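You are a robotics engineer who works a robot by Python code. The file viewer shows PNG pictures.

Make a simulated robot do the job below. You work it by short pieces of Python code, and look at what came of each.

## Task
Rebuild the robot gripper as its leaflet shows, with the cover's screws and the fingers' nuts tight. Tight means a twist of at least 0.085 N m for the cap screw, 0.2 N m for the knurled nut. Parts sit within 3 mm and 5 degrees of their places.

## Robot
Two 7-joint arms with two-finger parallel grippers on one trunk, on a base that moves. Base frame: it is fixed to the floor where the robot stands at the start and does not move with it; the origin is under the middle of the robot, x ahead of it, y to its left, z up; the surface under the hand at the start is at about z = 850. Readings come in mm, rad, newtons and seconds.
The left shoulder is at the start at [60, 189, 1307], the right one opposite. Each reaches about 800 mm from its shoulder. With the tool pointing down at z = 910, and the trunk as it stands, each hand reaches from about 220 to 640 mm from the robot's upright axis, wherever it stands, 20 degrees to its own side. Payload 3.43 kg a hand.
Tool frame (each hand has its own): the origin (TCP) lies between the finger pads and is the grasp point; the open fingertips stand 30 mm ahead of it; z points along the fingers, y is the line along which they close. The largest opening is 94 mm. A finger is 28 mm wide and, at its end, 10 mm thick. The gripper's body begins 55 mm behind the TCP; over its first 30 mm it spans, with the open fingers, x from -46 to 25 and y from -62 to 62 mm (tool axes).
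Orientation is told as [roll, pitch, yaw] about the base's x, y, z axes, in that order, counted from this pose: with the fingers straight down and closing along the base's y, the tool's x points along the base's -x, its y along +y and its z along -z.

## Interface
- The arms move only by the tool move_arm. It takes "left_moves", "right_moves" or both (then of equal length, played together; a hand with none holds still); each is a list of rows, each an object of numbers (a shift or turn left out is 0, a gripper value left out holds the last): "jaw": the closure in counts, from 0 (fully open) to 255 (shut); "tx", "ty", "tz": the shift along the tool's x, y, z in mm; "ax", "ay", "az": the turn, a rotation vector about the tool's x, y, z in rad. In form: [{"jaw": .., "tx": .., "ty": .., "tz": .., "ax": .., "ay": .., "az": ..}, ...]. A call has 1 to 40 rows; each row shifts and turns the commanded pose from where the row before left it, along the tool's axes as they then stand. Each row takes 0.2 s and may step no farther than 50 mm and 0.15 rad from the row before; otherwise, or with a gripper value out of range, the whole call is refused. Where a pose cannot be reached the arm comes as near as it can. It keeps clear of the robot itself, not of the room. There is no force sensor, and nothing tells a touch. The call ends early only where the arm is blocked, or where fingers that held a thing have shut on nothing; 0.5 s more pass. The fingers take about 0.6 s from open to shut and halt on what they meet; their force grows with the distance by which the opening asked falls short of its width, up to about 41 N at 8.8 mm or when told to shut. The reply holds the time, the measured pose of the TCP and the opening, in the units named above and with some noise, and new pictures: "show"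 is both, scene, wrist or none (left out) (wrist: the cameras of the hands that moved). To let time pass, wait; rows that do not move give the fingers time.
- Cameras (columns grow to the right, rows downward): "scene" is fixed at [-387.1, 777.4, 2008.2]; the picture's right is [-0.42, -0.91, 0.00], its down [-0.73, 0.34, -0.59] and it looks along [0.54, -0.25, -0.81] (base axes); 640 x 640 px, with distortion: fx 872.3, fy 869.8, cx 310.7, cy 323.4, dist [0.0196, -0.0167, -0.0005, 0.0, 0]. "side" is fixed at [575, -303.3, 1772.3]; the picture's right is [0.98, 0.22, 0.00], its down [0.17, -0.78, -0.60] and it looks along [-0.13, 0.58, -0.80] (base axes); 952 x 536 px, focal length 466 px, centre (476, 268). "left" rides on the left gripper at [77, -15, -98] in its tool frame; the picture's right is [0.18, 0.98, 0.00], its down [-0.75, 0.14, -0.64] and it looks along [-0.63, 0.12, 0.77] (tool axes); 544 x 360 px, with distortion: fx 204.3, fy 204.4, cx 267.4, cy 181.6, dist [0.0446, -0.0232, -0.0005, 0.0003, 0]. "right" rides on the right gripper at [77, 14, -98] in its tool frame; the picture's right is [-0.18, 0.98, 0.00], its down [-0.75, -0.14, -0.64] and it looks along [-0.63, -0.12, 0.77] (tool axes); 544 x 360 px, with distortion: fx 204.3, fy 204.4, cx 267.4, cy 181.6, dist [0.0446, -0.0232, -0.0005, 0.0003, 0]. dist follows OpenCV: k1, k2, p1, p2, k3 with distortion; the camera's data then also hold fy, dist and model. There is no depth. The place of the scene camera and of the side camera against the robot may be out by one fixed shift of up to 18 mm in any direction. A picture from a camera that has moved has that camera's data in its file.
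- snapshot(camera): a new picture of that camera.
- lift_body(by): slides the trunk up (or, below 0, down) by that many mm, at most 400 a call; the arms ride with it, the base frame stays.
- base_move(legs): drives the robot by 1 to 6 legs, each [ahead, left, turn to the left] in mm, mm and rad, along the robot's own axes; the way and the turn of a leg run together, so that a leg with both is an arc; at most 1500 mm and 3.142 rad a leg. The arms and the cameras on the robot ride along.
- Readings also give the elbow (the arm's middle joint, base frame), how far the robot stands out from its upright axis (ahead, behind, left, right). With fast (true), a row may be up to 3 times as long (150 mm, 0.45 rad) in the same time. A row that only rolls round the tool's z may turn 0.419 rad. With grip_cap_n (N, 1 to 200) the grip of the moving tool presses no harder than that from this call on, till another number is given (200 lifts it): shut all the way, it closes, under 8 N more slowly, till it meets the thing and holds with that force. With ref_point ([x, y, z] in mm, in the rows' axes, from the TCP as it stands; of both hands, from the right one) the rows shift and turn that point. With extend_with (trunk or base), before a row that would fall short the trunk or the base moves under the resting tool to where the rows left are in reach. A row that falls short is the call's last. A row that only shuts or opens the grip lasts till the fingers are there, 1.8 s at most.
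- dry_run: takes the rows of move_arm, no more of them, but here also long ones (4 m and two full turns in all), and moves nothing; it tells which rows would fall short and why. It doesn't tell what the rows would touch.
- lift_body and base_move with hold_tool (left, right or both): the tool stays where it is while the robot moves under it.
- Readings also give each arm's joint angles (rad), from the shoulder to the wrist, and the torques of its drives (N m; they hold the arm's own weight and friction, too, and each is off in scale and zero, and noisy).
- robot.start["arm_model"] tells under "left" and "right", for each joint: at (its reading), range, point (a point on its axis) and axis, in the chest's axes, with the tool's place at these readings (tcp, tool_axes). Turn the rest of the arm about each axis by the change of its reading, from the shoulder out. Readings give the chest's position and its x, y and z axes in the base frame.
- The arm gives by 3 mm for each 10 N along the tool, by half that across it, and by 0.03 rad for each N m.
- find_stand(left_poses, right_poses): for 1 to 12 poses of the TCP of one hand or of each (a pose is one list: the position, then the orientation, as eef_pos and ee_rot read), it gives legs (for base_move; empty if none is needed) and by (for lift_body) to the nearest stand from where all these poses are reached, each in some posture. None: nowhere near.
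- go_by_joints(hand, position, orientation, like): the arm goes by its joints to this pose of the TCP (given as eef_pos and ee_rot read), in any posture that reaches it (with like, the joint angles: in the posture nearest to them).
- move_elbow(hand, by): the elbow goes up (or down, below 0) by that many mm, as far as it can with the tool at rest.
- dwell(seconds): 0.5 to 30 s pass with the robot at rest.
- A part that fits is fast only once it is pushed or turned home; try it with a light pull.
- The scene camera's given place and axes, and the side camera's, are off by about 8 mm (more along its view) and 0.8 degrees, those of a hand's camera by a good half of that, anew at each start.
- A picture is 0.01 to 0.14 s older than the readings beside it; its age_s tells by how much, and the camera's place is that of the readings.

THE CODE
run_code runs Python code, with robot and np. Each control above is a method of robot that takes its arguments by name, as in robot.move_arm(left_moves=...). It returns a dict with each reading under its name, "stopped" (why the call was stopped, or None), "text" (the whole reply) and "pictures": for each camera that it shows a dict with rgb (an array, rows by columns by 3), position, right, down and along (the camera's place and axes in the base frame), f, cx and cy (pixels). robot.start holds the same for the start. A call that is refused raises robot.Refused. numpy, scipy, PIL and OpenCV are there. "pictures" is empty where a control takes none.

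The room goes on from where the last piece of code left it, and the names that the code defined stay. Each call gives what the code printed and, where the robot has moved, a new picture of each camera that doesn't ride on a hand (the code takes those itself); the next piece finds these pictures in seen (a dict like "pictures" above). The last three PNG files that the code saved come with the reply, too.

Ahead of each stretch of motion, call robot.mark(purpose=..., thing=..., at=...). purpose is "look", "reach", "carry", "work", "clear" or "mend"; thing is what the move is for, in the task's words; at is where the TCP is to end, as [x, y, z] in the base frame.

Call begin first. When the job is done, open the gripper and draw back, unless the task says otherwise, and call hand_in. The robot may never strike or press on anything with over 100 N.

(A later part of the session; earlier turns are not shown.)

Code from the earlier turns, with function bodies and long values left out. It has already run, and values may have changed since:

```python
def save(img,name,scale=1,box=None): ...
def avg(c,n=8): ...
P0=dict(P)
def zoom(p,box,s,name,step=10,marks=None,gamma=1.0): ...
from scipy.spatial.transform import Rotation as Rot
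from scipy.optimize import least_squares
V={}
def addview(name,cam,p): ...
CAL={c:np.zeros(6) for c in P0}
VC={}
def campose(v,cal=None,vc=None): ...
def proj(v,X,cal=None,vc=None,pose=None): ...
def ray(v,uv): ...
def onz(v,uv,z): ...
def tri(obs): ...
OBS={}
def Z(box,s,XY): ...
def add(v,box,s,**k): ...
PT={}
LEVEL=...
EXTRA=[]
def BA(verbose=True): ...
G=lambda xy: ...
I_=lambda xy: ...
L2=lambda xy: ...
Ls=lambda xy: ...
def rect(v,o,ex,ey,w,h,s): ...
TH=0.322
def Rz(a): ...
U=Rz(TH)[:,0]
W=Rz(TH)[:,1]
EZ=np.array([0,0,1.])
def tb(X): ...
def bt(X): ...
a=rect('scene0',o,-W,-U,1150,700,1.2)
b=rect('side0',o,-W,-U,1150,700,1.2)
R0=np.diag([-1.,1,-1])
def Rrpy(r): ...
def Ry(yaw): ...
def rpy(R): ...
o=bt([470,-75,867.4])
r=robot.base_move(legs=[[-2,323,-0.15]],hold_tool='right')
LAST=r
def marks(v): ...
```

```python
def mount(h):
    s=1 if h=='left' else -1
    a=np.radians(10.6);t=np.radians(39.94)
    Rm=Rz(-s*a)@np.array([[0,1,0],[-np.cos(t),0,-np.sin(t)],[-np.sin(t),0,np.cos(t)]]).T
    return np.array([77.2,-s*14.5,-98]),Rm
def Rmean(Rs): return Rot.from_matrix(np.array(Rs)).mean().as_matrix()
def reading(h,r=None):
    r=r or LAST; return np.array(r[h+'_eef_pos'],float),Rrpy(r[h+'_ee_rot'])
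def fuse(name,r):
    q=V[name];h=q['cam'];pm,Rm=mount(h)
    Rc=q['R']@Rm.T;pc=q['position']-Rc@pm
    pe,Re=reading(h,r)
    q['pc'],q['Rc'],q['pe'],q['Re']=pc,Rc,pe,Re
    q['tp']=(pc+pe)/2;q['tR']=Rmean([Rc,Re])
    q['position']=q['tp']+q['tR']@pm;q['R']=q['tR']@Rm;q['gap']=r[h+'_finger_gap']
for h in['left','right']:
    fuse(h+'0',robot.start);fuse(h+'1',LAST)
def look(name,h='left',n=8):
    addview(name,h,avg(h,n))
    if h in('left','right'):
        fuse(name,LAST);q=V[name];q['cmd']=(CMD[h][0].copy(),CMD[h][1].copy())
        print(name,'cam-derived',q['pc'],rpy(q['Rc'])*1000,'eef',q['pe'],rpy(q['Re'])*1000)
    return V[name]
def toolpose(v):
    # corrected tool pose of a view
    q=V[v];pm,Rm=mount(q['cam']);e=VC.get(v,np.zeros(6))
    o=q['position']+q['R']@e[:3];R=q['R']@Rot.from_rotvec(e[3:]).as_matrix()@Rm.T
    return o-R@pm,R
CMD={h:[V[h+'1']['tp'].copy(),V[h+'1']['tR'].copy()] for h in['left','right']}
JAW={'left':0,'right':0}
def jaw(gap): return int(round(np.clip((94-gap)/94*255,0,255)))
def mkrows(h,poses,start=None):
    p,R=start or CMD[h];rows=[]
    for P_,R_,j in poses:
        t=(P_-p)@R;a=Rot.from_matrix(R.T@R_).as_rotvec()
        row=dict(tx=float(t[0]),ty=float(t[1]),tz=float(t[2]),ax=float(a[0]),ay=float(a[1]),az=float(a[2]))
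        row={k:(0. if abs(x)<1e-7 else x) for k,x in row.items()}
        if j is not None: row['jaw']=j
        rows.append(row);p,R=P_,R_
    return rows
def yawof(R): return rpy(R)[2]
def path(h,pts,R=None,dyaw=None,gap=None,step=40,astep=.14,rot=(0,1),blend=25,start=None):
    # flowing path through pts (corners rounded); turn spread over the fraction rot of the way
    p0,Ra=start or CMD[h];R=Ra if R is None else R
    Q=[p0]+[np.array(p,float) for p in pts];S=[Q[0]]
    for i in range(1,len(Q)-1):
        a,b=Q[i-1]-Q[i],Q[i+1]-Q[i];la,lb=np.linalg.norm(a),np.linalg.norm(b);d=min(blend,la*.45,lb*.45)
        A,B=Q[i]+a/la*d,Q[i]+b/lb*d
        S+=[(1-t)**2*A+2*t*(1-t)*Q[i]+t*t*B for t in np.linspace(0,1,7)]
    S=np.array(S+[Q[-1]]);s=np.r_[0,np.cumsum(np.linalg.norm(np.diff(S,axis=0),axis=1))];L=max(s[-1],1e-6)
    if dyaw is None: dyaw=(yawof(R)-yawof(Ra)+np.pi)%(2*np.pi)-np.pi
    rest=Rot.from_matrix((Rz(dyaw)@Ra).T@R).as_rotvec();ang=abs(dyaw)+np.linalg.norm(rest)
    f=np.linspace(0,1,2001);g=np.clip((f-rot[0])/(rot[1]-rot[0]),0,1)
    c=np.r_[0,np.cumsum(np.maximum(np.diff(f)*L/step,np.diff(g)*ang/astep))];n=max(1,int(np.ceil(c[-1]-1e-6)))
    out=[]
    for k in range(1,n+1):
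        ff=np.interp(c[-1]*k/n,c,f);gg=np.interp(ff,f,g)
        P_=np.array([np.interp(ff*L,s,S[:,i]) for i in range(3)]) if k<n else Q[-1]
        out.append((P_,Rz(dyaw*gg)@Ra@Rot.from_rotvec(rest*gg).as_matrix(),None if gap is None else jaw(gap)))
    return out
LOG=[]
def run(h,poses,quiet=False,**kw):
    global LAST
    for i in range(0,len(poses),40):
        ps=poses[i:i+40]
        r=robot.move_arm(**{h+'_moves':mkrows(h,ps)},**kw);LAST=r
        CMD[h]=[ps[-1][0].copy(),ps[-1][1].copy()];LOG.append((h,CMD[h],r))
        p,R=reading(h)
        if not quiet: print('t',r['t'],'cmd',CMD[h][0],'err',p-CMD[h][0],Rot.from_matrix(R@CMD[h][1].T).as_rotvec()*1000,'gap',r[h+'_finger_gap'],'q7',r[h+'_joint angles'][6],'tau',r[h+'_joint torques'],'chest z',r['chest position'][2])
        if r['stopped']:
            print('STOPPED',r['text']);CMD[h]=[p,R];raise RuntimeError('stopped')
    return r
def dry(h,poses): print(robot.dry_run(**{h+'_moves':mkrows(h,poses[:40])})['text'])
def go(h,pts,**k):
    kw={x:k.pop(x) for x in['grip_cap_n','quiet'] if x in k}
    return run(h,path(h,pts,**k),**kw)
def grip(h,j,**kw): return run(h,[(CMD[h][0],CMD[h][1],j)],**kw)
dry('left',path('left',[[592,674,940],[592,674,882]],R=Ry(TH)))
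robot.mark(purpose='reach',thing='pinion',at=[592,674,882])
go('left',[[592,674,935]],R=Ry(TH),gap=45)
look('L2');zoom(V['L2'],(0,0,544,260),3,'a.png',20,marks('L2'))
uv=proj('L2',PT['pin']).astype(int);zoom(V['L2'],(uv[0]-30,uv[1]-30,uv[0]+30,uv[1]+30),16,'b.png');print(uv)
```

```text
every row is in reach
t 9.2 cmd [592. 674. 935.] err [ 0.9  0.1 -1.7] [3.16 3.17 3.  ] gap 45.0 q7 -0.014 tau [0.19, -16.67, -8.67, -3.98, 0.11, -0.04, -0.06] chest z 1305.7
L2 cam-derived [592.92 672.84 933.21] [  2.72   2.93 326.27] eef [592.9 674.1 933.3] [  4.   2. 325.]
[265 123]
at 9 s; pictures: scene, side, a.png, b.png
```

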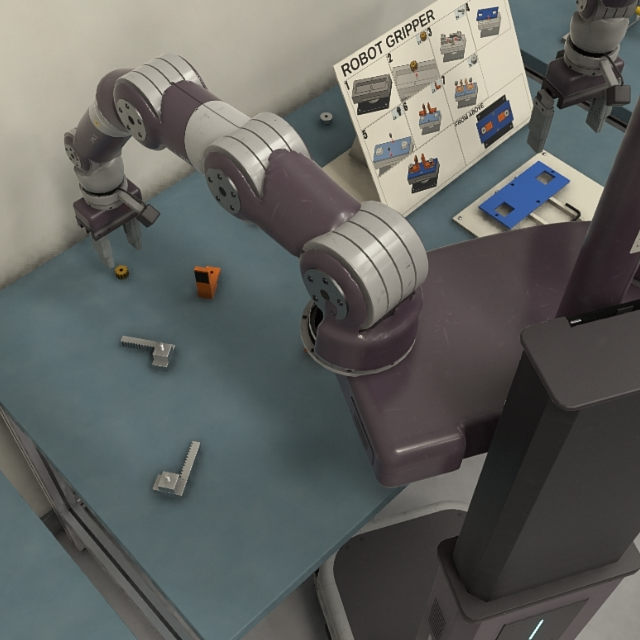

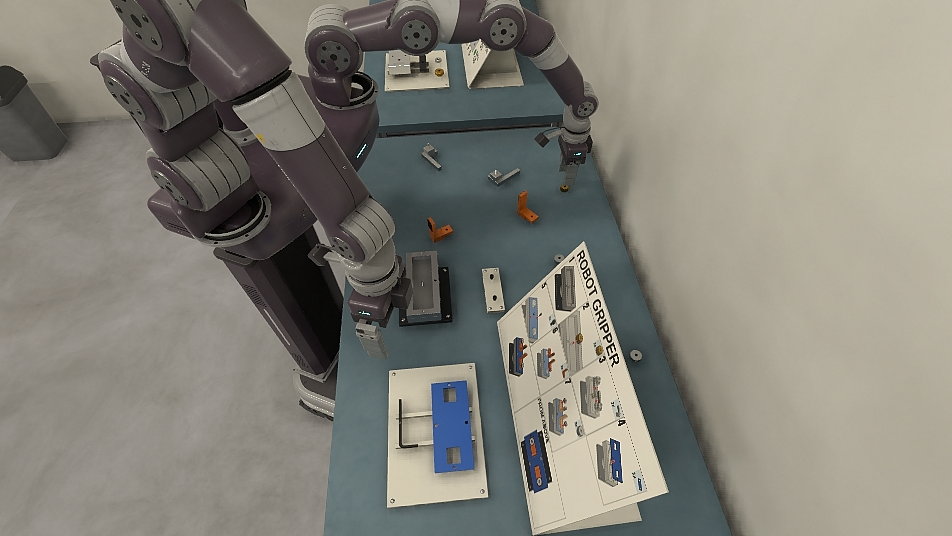

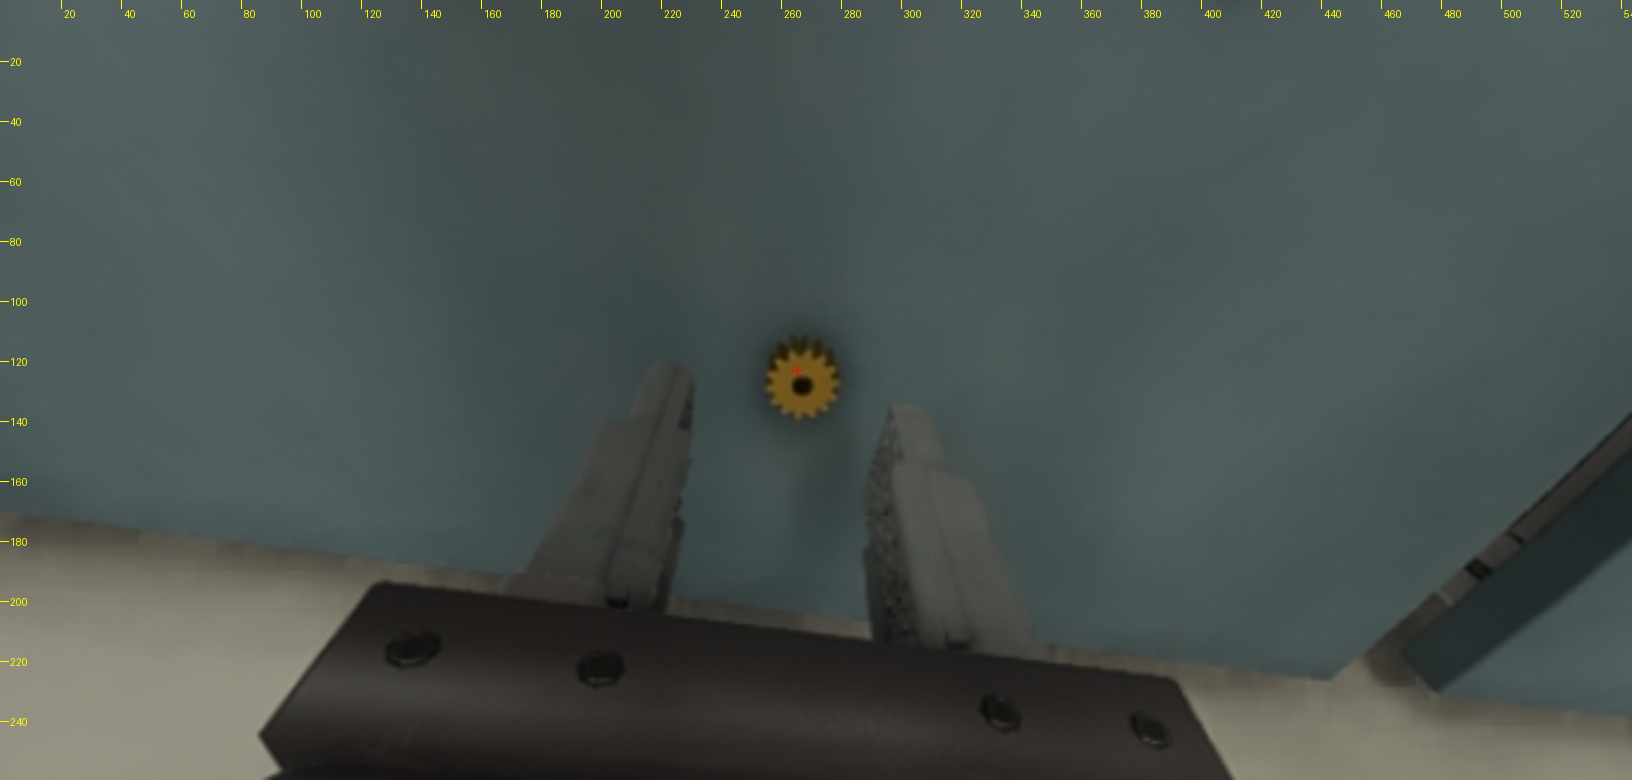

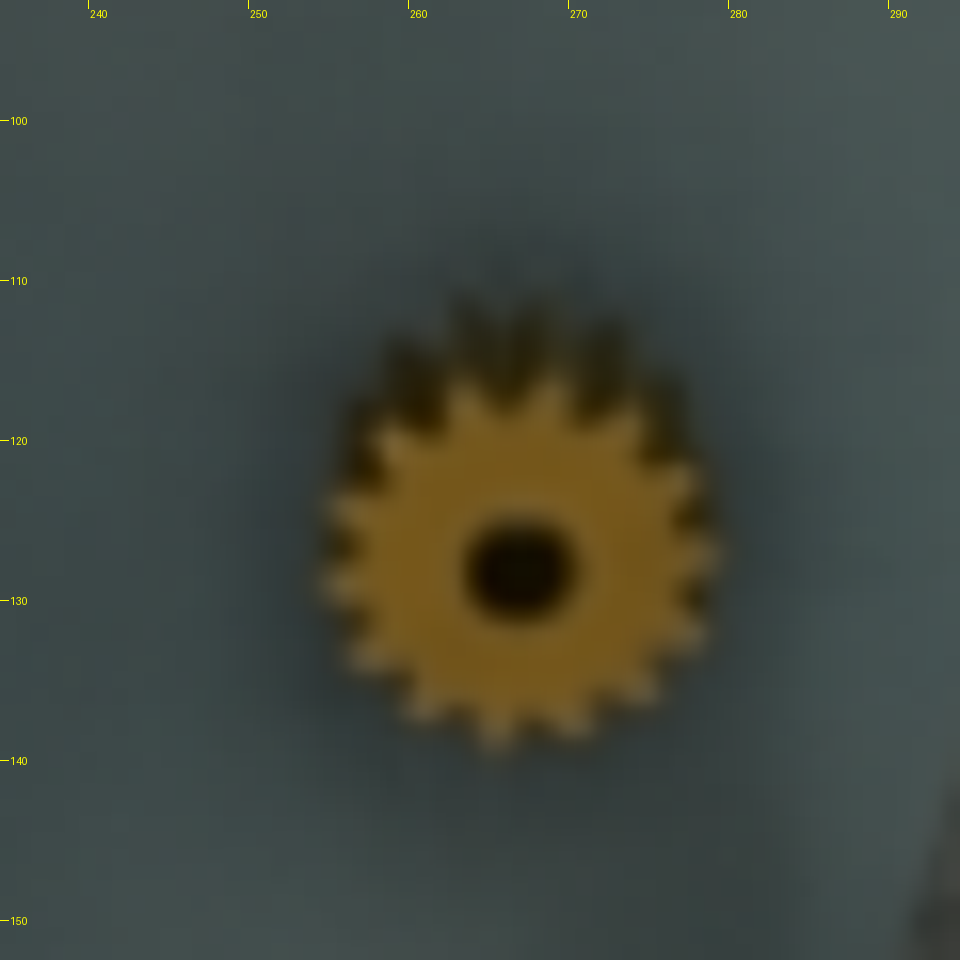

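```python
def tproj(v,X):
    p,R=toolpose(v); return proj(v,p+np.asarray(X,float)@R.T)
def fingers(v):
    g=V[v]['gap']/2;M=[]
    for s in(-1,1):
        M.append(tproj(v,[[14,s*g,-20],[14,s*g,30],[-14,s*g,30],[-14,s*g,-20]]));M.append(tproj(v,[[14,s*g,30],[14,s*(g+10),30],[14,s*(g+10),10]]))
    return M
zoom(V['L2'],(170,105,350,225),8,'a.png',gamma=.6,marks=fingers('L2'))
zoom(V['left0'],(130,100,400,235),6,'b.png',gamma=.7,marks=fingers('left0'))
look('S2','scene');look('D2','side')
a=zoom(V['S2'],(65,170,175,290),7,'c.png',gamma=.7);b=zoom(V['D2'],(530,110,610,205),840/95,'c.png',gamma=.7)
save(np.hstack([np.array(a)[:839],np.array(b)[:839]]),'c.png')
```

```text
at 9 s; pictures: a.png, b.png, c.png
```

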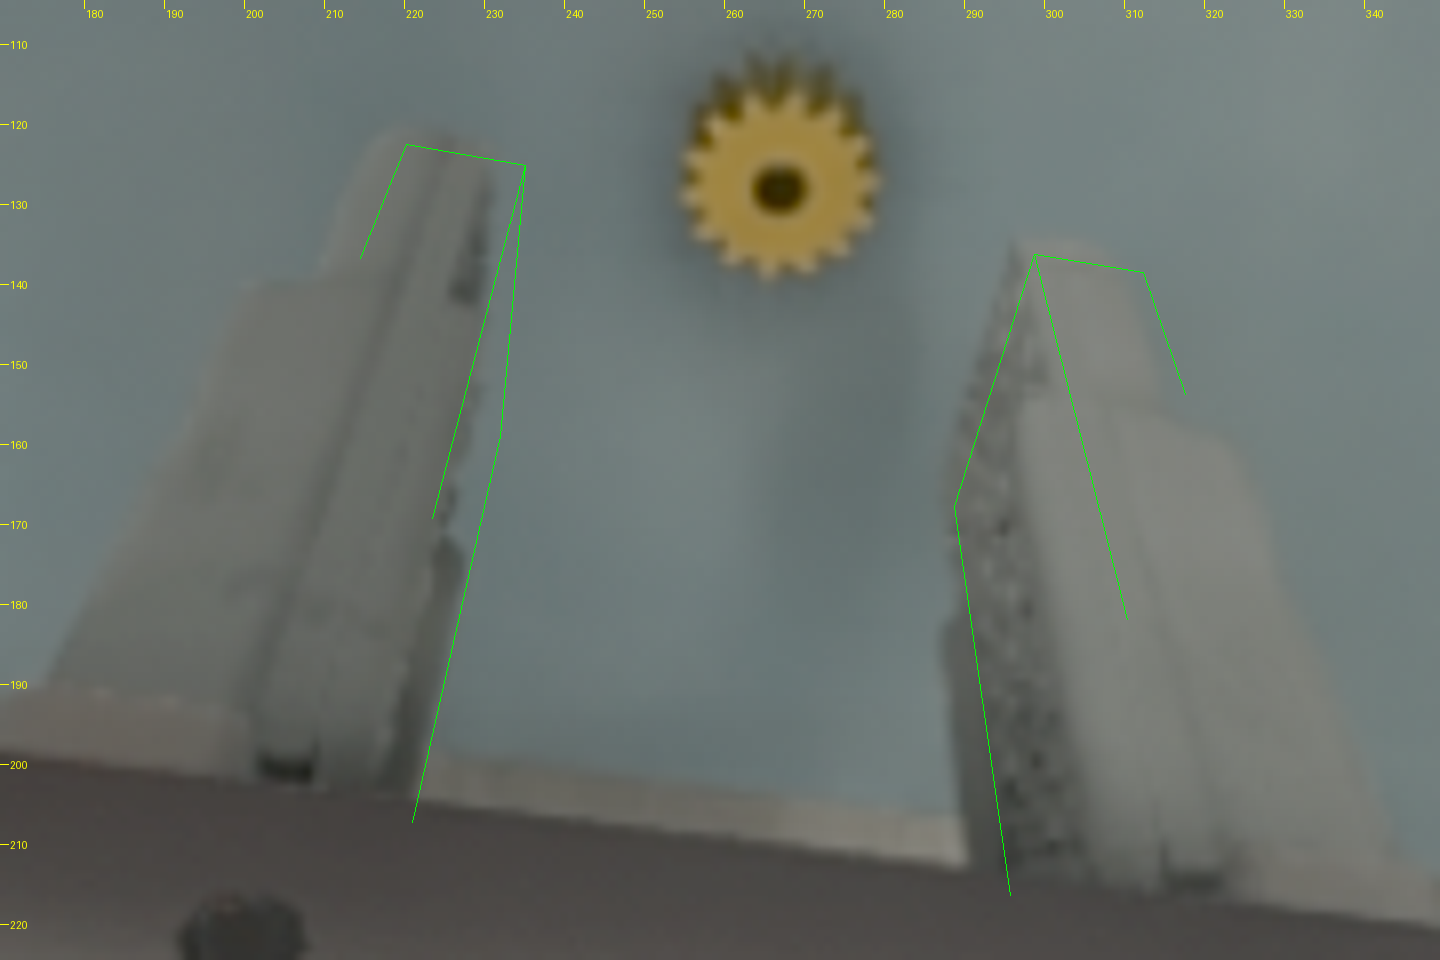

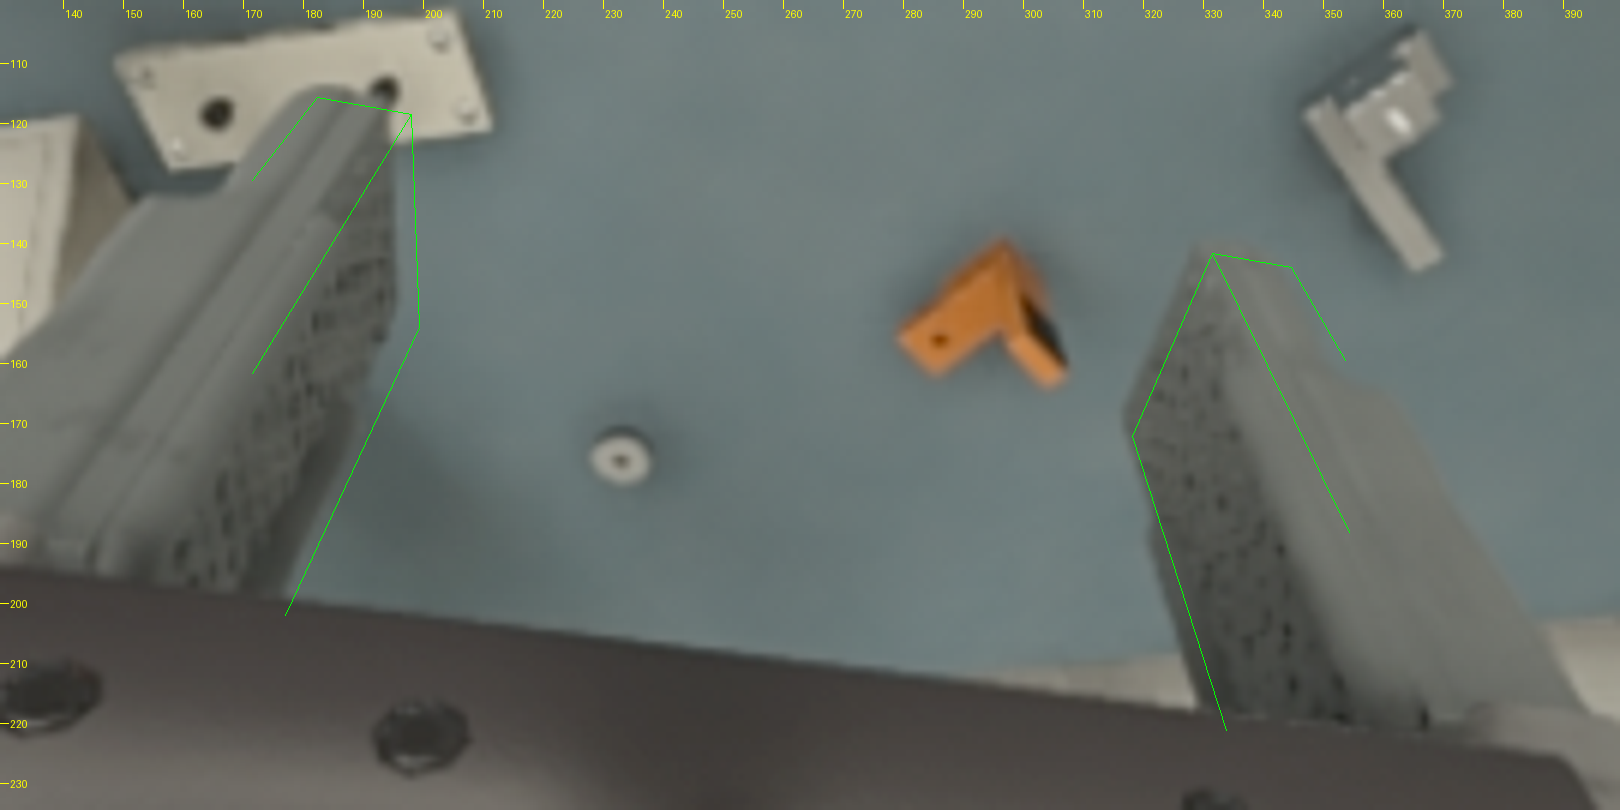

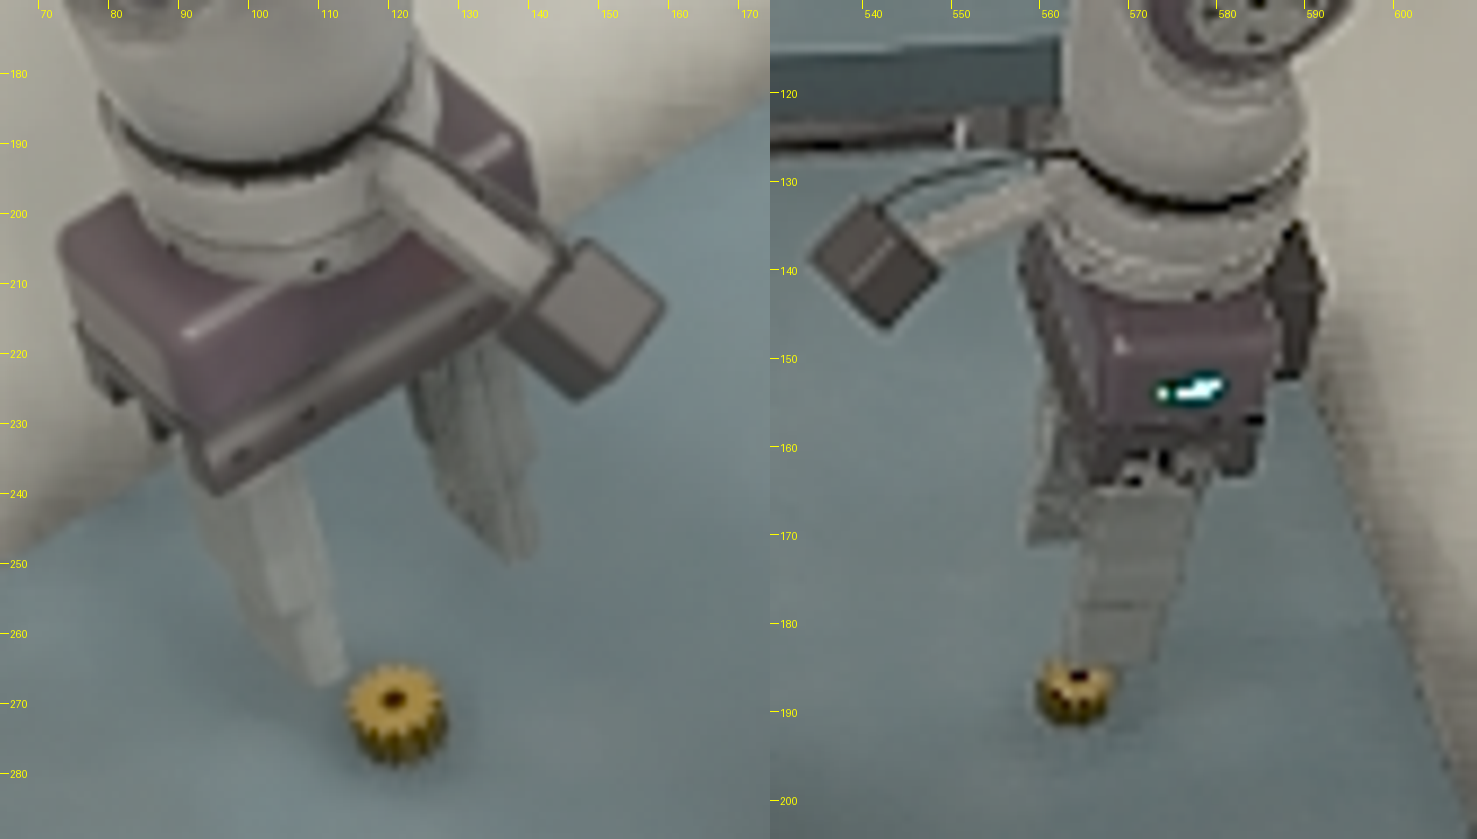

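```python
TOBS=[]  # (view, view giving tool pose, tool point, uv, sigma)
def addt(v,vt,box,s,pts,sig=.7):
    g=V[vt]['gap']/2
    for (x,sy,dy),xy in pts: TOBS.append((v,vt,np.array([x,sy*(g+dy),30.]),Z(box,s,xy),sig))
addt('L2','L2',(170,105),8,[((14,-1,0),(493,148)),((14,1,0),(1016,238)),((-14,1,0),(946,490))])
addt('left0','left0',(130,100),6,[((14,-1,0),(388,100)),((-14,-1,0),(397,312)),((14,1,0),(1197,240)),((-14,1,0),(1120,420))])
addt('right0','right0',(140,0),4,[((14,1,0),(778,478)),((14,-1,0),(234,578))])
addt('D2','L2',(530,110),840/95,[((-14,-1,8),(387,662)),((14,1,0),(255,545))])
addt('side0','left0',(410,135),8,[((14,-1,8),(226,172)),((-14,-1,8),(331,184))],1)
addt('S2','L2',(65,170),7,[((14,1,0),(351,673)),((14,-1,0),(510,565)),((-14,-1,0),(440,505))])
def tres(D,cal,vc):
    r=[]
    for v,vt,X,uv,sig in TOBS:
        q=V[vt];pm,Rm=MOUNT[q['cam']];e=vc.get(vt,np.zeros(6))
        R=q['R']@Rot.from_rotvec(e[3:]).as_matrix()@Rm.T;p=q['position']+q['R']@e[:3]-R@pm
        r.append((proj(v,p+R@X,cal,vc)-uv)/sig)
    return np.concatenate(r)
MOUNT={h:mount(h) for h in['left','right']}
EXTRA[:]=[tres]
add('L2',(235,93),16,pin=(520,571))
add('left1',(0,0),3,pin=(725,439),f2=(524,343),nut1=(392,444),nut2=(226,608),r1back=(660,159),r1tip=(778,262),S_fl=(217,241),S_nl=(161,172),S_fr=(76,297),S_nr=(21,237))
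OBS['nut2']['side0']=L2((599,217))
import inspect
def BA(verbose=True):
    names=[n for n in OBS if len(OBS[n])>=2]
    cams=list(CAL); hv=[v for v in V if V[v]['cam'] in('left','right') and any(v in OBS[n] for n in names)]
    byv={}
    for i,n in enumerate(names):
        for v,uv in OBS[n].items(): byv.setdefault(v,[]).append((i,uv))
    byv={v:(np.array([i for i,_ in l]),np.array([u for _,u in l])) for v,l in byv.items()}
    x0=np.concatenate([CAL[c] for c in cams]+[VC.get(v,np.zeros(6)) for v in hv]+[PT[n] if n in PT else tri(OBS[n].items()) for n in names])
    def un(x):
        cal={c:x[6*i:6*i+6] for i,c in enumerate(cams)};k=6*len(cams)
        vc={v:x[k+6*i:k+6*i+6] for i,v in enumerate(hv)};k+=6*len(hv)
        return cal,vc,x[k:].reshape(-1,3)
    def res(x):
        cal,vc,X=un(x);r=[]
        for v,(ii,uv) in byv.items(): r.append(((proj(v,X[ii],cal,vc)-uv)/.35).ravel())
        for c in cams:
            r.append(cal[c]/(np.array([12,12,14,.012,.012,.012]) if c in('scene','side') else np.array([2.5,2.5,3.5,.006,.006,.006])))
        for v in hv: r.append(vc[v]/np.array([.5,.5,.5,.0012,.0012,.0012]))
        for g in LEVEL:
            z=np.array([X[names.index(n),2] for n in g if n in names])
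            if len(z)>1: r.append((z-z.mean())/.1)
        D=dict(zip(names,X))
        for f in EXTRA: r.append(np.atleast_1d(f(D,cal,vc)))
        return np.concatenate(r)
    s=least_squares(res,x0,x_scale='jac',loss='soft_l1',f_scale=2,max_nfev=25)
    cal,vc,X=un(s.x);CAL.update(cal);VC.update(vc);PT.update(dict(zip(names,X)))
    C=np.linalg.pinv(s.jac.T@s.jac);sd=np.sqrt(np.diag(C));sc,_,sX=un(sd)
    if verbose:
        for c in cams: print(c,cal[c][:3],np.degrees(cal[c][3:]),'sd',sc[c][:3],np.degrees(sc[c][3:]))
        for v in hv: print('  ',v,vc[v][:3],vc[v][3:]*1000)
        for i,n in enumerate(names):
            if verbose is True or n in verbose: print(n,X[i],'sd',sX[i],' '.join('%s:%.1f'%(v,np.linalg.norm(proj(v,X[i])-uv)) for v,uv in OBS[n].items()))
BA(['pin','H_fl','H_nr','r1back','r1tip','nut1','nut2','f2','T_nl','S_fl'])
print(tres(None,CAL,VC).reshape(-1,2).T)
```

```text
scene [-11.01  18.44  16.67] [0.11 0.24 0.2 ] sd [2.97 3.5  1.95] [0.14 0.12 0.09]
side [-0.29  3.91 10.15] [ 0.05 -0.43  0.01] sd [3.19 3.09 2.1 ] [0.16 0.16 0.12]
left [ 4.12  3.45 -2.69] [-0.36  0.16  0.18] sd [0.37 0.44 0.64] [0.14 0.11 0.1 ]
right [-0.68  0.8   0.19] [-0.14  0.31  0.29] sd [0.49 0.59 0.78] [0.18 0.13 0.11]
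   left0 [0.15 0.16 0.03] [-0.34  0.61  0.53]
   right0 [0.19 0.06 0.06] [-0.14  0.44  0.05]
   left1 [ 0.22  0.06 -0.37] [ 0.06 -0.09 -0.38]
   L2 [-0.55 -0.5   0.05] [ 0.42 -0.47 -0.09]
H_fl [326.43 345.08 910.59] sd [0.68 0.63 0.88] scene0:0.2 side0:0.1 left0:0.2
H_nr [311.35 161.64 910.59] sd [0.76 0.71 0.88] scene0:0.1 side0:0.3 right0:0.1
S_fl [470.96 367.39 857.43] sd [0.77 0.63 0.98] scene0:0.2 side0:0.2 left0:0.1 right0:0.1 left1:0.1
T_nl [299.78  57.17 853.7 ] sd [0.93 0.85 1.12] side0:0.3 scene0:0.2 right0:0.3
nut1 [610.56 423.95 863.36] sd [0.95 0.74 1.23] left0:0.2 right0:0.2 side0:0.2 left1:0.1
pin [595.6  679.47 861.65] sd [0.87 0.66 1.33] scene0:0.1 side0:0.1 L2:0.1 left1:0.2
f2 [524.68 544.93 864.53] sd [0.85 0.64 1.03] scene0:0.1 left0:0.1 side0:0.1 left1:0.0
r1tip [465.   718.56 860.94] sd [0.87 0.72 1.09] scene0:0.2 left0:0.2 side0:0.2 left1:0.2
r1back [413.   649.45 860.93] sd [0.77 0.65 1.08] scene0:0.2 left0:0.1 side0:0.1 left1:0.1
nut2 [799.53 200.77 864.1 ] sd [1.35 1.13 1.62] left1:0.3 side0:0.2
[[ 1.11 -0.91 -2.17  0.72  1.08 -0.36 -0.75  0.04 -0.46 -0.63 -0.04 -0.54 -0.19 -0.06 -0.42 -0.83]
 [-0.3  -0.6  -0.24  0.01  0.58 -0.23  0.69  0.54 -0.64 -1.27 -0.61 -1.82 -1.33 -0.87  0.57 -0.39]]
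at 9 s; pictures: none, as the robot has not moved
```

```python
from scipy.ndimage import map_coordinates
def samp(v,X,w=(1/3,1/3,1/3)):
    uv=proj(v,X);I=V[v]['rgb'].astype(float)@np.array(w)
    return map_coordinates(I,[uv[...,1],uv[...,0]],order=3,mode='nearest')
def phase(v,c,R=np.eye(3),N=14,rad=10.5,mask=None):
    a=np.linspace(0,2*np.pi,280,endpoint=False)
    s=samp(v,c+np.c_[rad*np.cos(a),rad*np.sin(a),0*a]@R.T,(1,0,0))
    w=np.ones_like(a) if mask is None else mask(a)
    s=s-(s*w).sum()/w.sum()
    z=(w*s*np.exp(1j*N*a)).sum()/w.sum();return np.angle(z)/N,abs(z)
for N in(13,14,15): print(N,phase('L2',PT['pin'],N=N))
for rad in(8.5,9,9.5,10,10.5,11,11.5,12,12.5): print(rad,phase('L2',PT['pin'],rad=rad))
K=lambda xy:Z((140,425),14,xy)
zr=860.6
bk=onz('scene0',K((585,997)),zr);tp=onz('scene0',K((845,238)),zr);fr=onz('scene0',K((173,903)),zr)
print(bk,tp,fr,np.linalg.norm(tp-bk),np.linalg.norm(fr-bk))
ims=[]
for v,b,t in[('scene0',bk,tp),('left0',bk,tp),('scene0',PT['r1back'],PT['r1tip']),('left1',PT['r1back'],PT['r1tip'])]:
    d=(t-b)/np.linalg.norm(t-b);n=np.cross(EZ,d);print(np.arctan2(d[1],d[0]),np.linalg.norm(t-b),b+12*d+21.2*n)
    ims.append(rect(v,b-5*d+25*n,d,-n,100,30,10))
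    s=np.arange(55 if v=='left0' else 30,84,.2);I=samp(v,b+s[:,None]*d+10.8*n);I-=np.polyval(np.polyfit(s,I,2),s)
    ps=np.arange(4,5.5,.01);F=np.array([(I*np.exp(2j*np.pi*(s-72)/p)).mean() for p in ps]);k=np.argmax(abs(F));print(v,'pitch',ps[k],'tooth at',72+np.angle(F[k])/2/np.pi*ps[k],abs(F[k]))
save(np.vstack(ims),'a.png')
R2=(bk,tp)
```

```text
13 (np.float64(0.04403615940132488), np.float64(2.476471212027406))
14 (np.float64(-0.08778752079643626), np.float64(11.392095248282914))
15 (np.float64(0.09161618663063513), np.float64(1.523584644236332))
8.5 (np.float64(-0.08808622249184188), np.float64(2.6244644076083916))
9 (np.float64(-0.08579124196199286), np.float64(5.804147298987755))
9.5 (np.float64(-0.08492363854346152), np.float64(9.38017793335908))
10 (np.float64(-0.08581321043810718), np.float64(11.63879773338251))
10.5 (np.float64(-0.08778752079643626), np.float64(11.392095248282914))
11 (np.float64(-0.090324158148844), np.float64(8.697750415634351))
11.5 (np.float64(-0.0935757767295385), np.float64(5.075399926159965))
12 (np.float64(-0.09704162982184852), np.float64(2.2673831241971945))
12.5 (np.float64(-0.09850645569544295), np.float64(0.8372613462047881))
[165.77 728.85 860.6 ] [235.01 675.13 860.6 ] [192.83 762.64 860.6 ] 87.6318223529705 43.29553678110181
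-0.6598093233171636 87.6318223529705 [188.25 738.24 860.6 ]
scene0 pitch 4.519999999999989 tooth at 71.3643146886938 14.241297604198001
-0.6598093233171636 87.6318223529705 [188.25 738.24 860.6 ]
left0 pitch 4.46999999999999 tooth at 71.2603571190482 6.983213506890052
0.9257758778068794 86.48128460830547 [403.28 671.79 860.93]
scene0 pitch 4.529999999999989 tooth at 71.11807145177993 12.062920675710659
0.9257758778068794 86.48128460830547 [403.28 671.79 860.93]
left1 pitch 4.5399999999999885 tooth at 71.26646670430789 4.928204222266593
at 9 s; pictures: a.png
```

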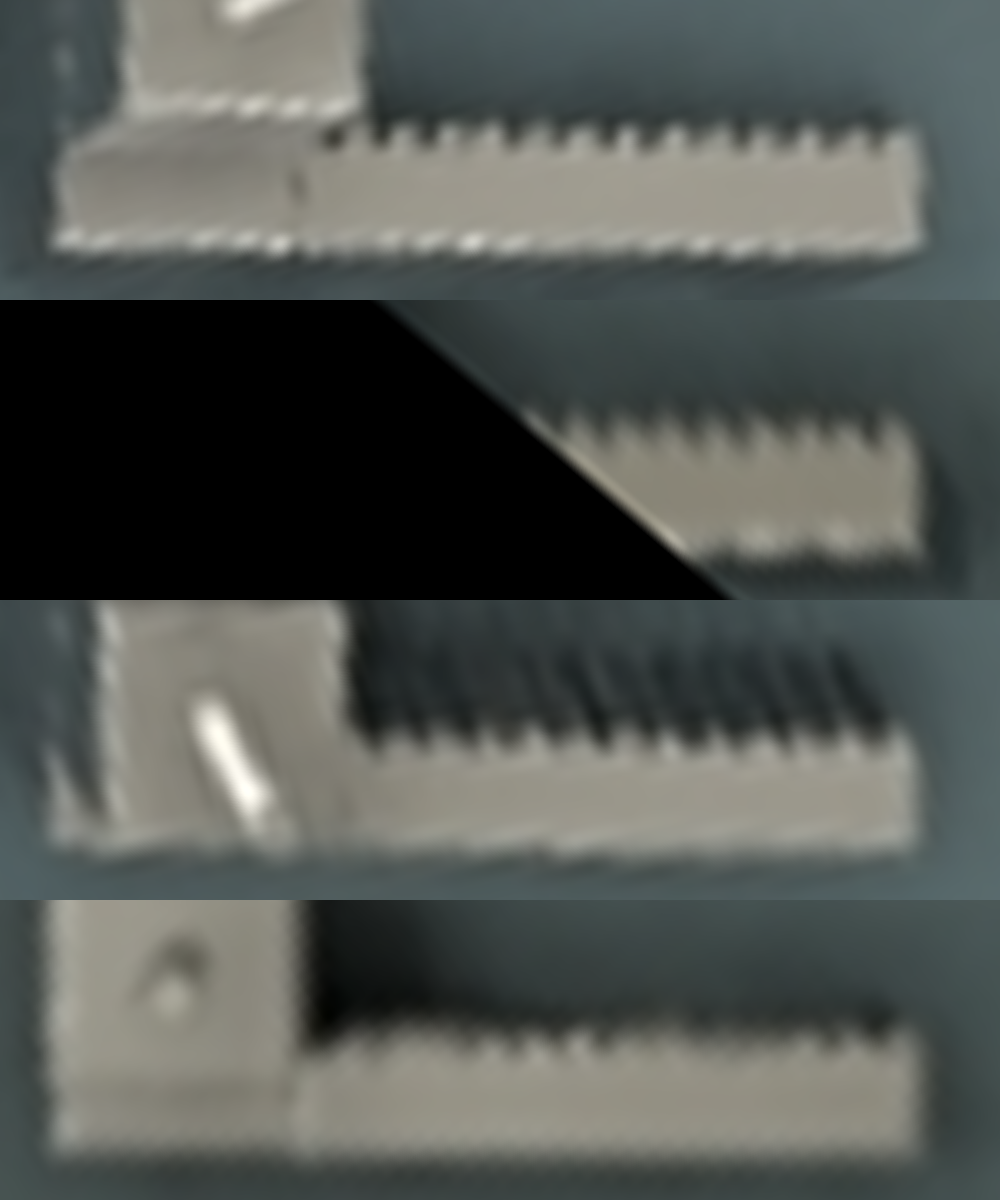

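```python
go('left',[[594.7,680,900],[594.7,680,885]],R=Ry(.359),step=20)
look('L3')
def circ(c,r,R=np.eye(3),n=40):
    a=np.linspace(0,2*np.pi,n+1);return np.asarray(c,float)+np.c_[r*np.cos(a),r*np.sin(a),0*a]@R.T
def blob(v,uv,rad,w=(1/3,1/3,1/3),sign=-1,it=6):
    I=(V[v]['rgb'].astype(float))@np.array(w);uv=np.array(uv,float)
    for i in range(it):
        g=np.arange(-rad,rad+.01,.25);X,Y=np.meshgrid(g,g);m=X*X+Y*Y<=rad*rad
        s=sign*map_coordinates(I,[uv[1]+Y,uv[0]+X],order=3);bg=np.median(s[m&(X*X+Y*Y>(rad-1)**2)]);pk=s[m].max()
        wt=np.clip((s-bg)/(pk-bg)-.3,0,.4)*m
        uv=uv+[(wt*X).sum()/wt.sum(),(wt*Y).sum()/wt.sum()]
    return uv
def intool(v,X): p,R=toolpose(v);return (np.asarray(X)-p)@R
uv=blob('L3',proj('L3',PT['pin']),7,(1,0,0));X=onz('L3',uv,861);print(uv,X,intool('L3',X))
zoom(V['L3'],(190,100,340,220),8,'a.png',gamma=.7,marks=[uv,proj('L3',circ(X,11.4))]+fingers('L3'))
```

```text
t 11.0 cmd [594.7 680.  885. ] err [-1.2 -0.6  0.8] [-4.33 -2.69 -2.  ] gap 45.0 q7 -0.003 tau [-0.27, -16.4, -9.01, -4.03, 0.02, 0.1, 0.0] chest z 1306.9
L3 cam-derived [594.59 677.35 884.05] [ -4.13  -1.44 355.79] eef [593.5 679.4 885.8] [ -5.  -1. 357.]
[261.68 152.98] [595.83 679.79 861.  ] [-2.14  0.81 23.93]
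at 11 s; pictures: scene, side, a.png
```

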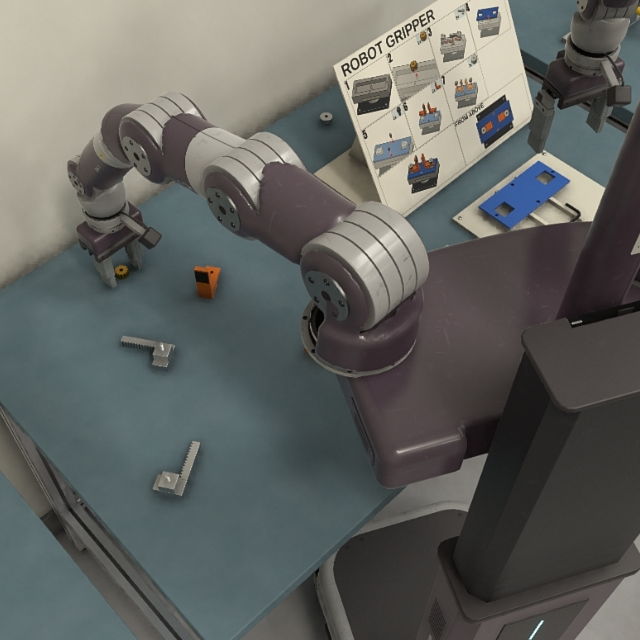

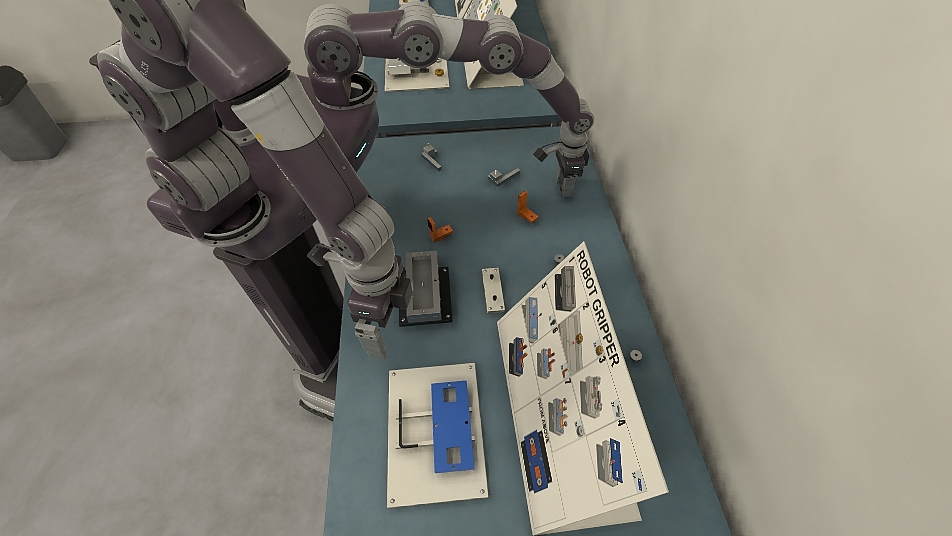

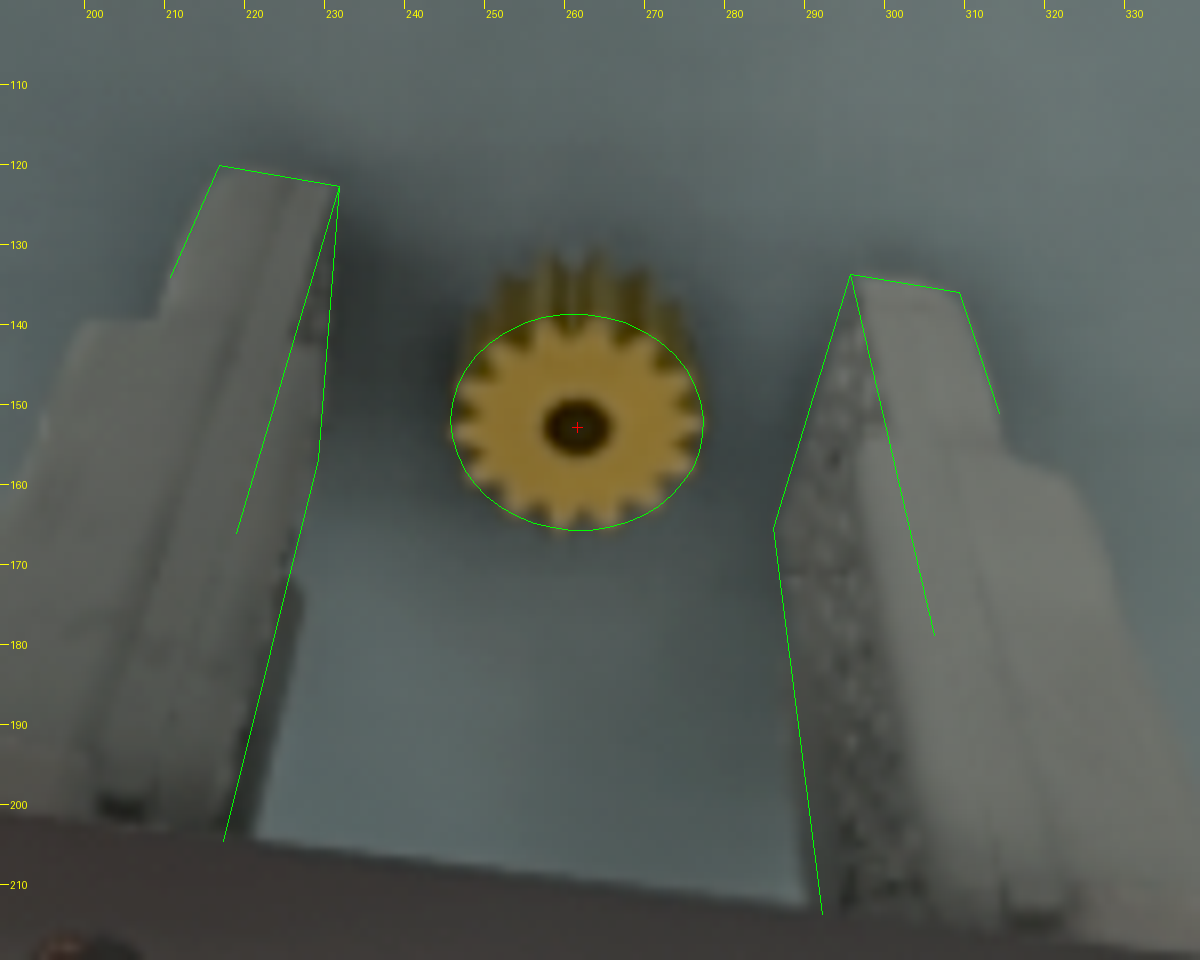

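```python
p=CMD['left'][0]+[1.6,1.2,-1];R=CMD['left'][1]
run('left',[(p,R,jaw(32)),(p,R,255)],grip_cap_n=25)
look('L4')
uv=blob('L4',proj('L4',PT['pin']),7,(1,0,0));X=onz('L4',uv,861);print(uv,X,intool('L4',X),phase('L4',X))
zoom(V['L4'],(190,100,340,220),8,'a.png',gamma=.7,marks=[uv,proj('L4',circ(X,11.4))]+fingers('L4'))
```

```text
t 12.6 cmd [596.3 681.2 884. ] err [-0.8  0.   1.1] [-1.64  1.52 -3.  ] gap 18.9 q7 -0.002 tau [-0.07, -17.1, -9.02, -4.63, 0.0, 0.05, -0.04] chest z 1306.9
L4 cam-derived [595.01 680.99 884.1 ] [  0.3    2.68 356.85] eef [595.5 681.2 885.1] [ -1.   2. 356.]
[261.1  151.62] [595.97 681.55 861.  ] [-0.89  0.18 23.6 ] (np.float64(-0.09237241538263917), np.float64(5.723583338849232))
at 13 s; pictures: scene, side, a.png
```

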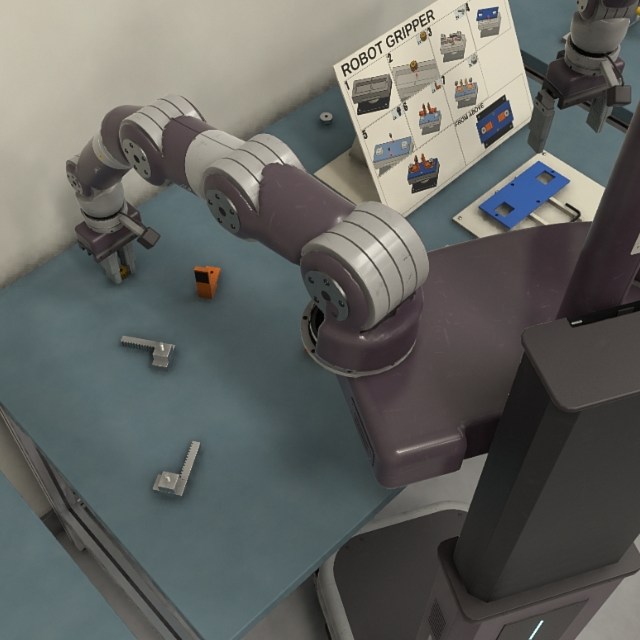

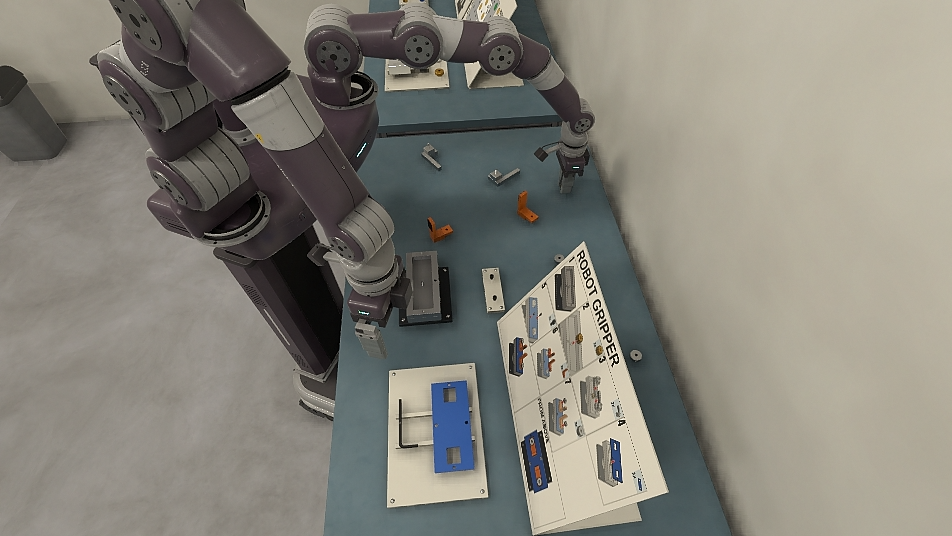

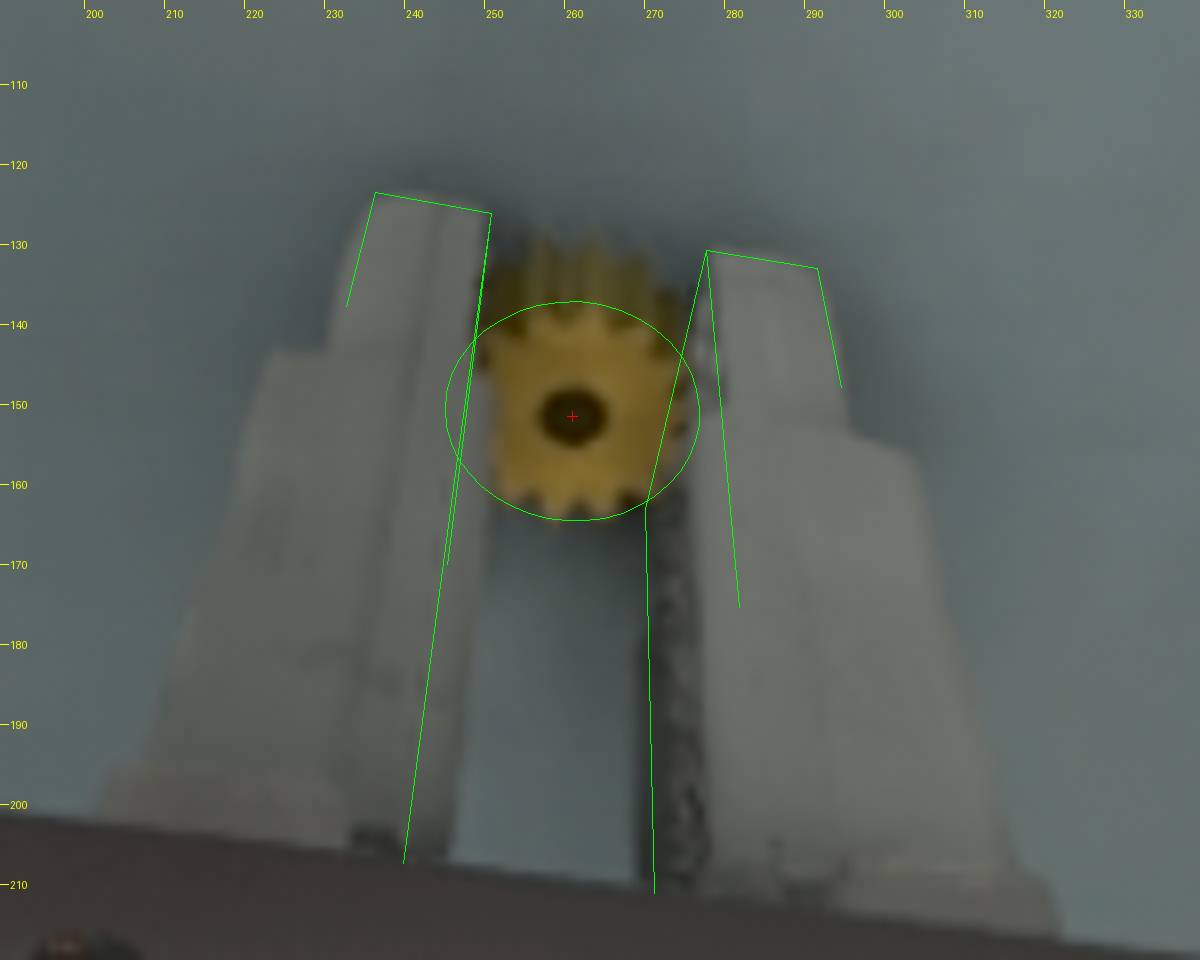

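```python
OBS['pin']['L3']=np.array([261.68,152.98])
HC=np.mean([PT[n] for n in['H_fl','H_fr','H_nr','H_nl']],0);print(HC)
robot.mark(purpose='carry',thing='pinion',at=[318.5,253.3,934])
p=CMD['left'][0]
go('left',[[p[0]-10,p[1]-15,990],[330,270,990],[318.2,253.3,971]],R=Ry(.10),blend=40,rot=(.05,.95))
look('L5');look('R5','right')
uv=blob('L5',[261.1,151.6],7,(1,0,0));print(uv)
zoom(V['L5'],(110,50,420,215),5,'a.png',gamma=.7,marks=marks('L5'))
zoom(V['R5'],(300,0,544,130),6,'b.png',gamma=.7)
```

```text
[318.83 253.35 910.59]
t 16.7 cmd [318.2 253.3 971. ] err [ 1.3 -1.5 -0.9] [0.99 0.1  2.  ] gap 18.9 q7 0.953 tau [0.01, -12.32, -5.79, -0.49, -0.01, -0.06, 0.01] chest z 1309.3
L5 cam-derived [319.94 250.41 971.94] [ -0.62   0.65 103.26] eef [319.5 251.8 970.1] [  1.   0. 102.]
R5 cam-derived [ 350.8    30.05 1138.98] [-0.09  2.86  5.91] eef [ 349.2   29.8 1138.9] [-0.  2.  5.]
[261.08 151.66]
at 17 s; pictures: scene, side, a.png, b.png
```

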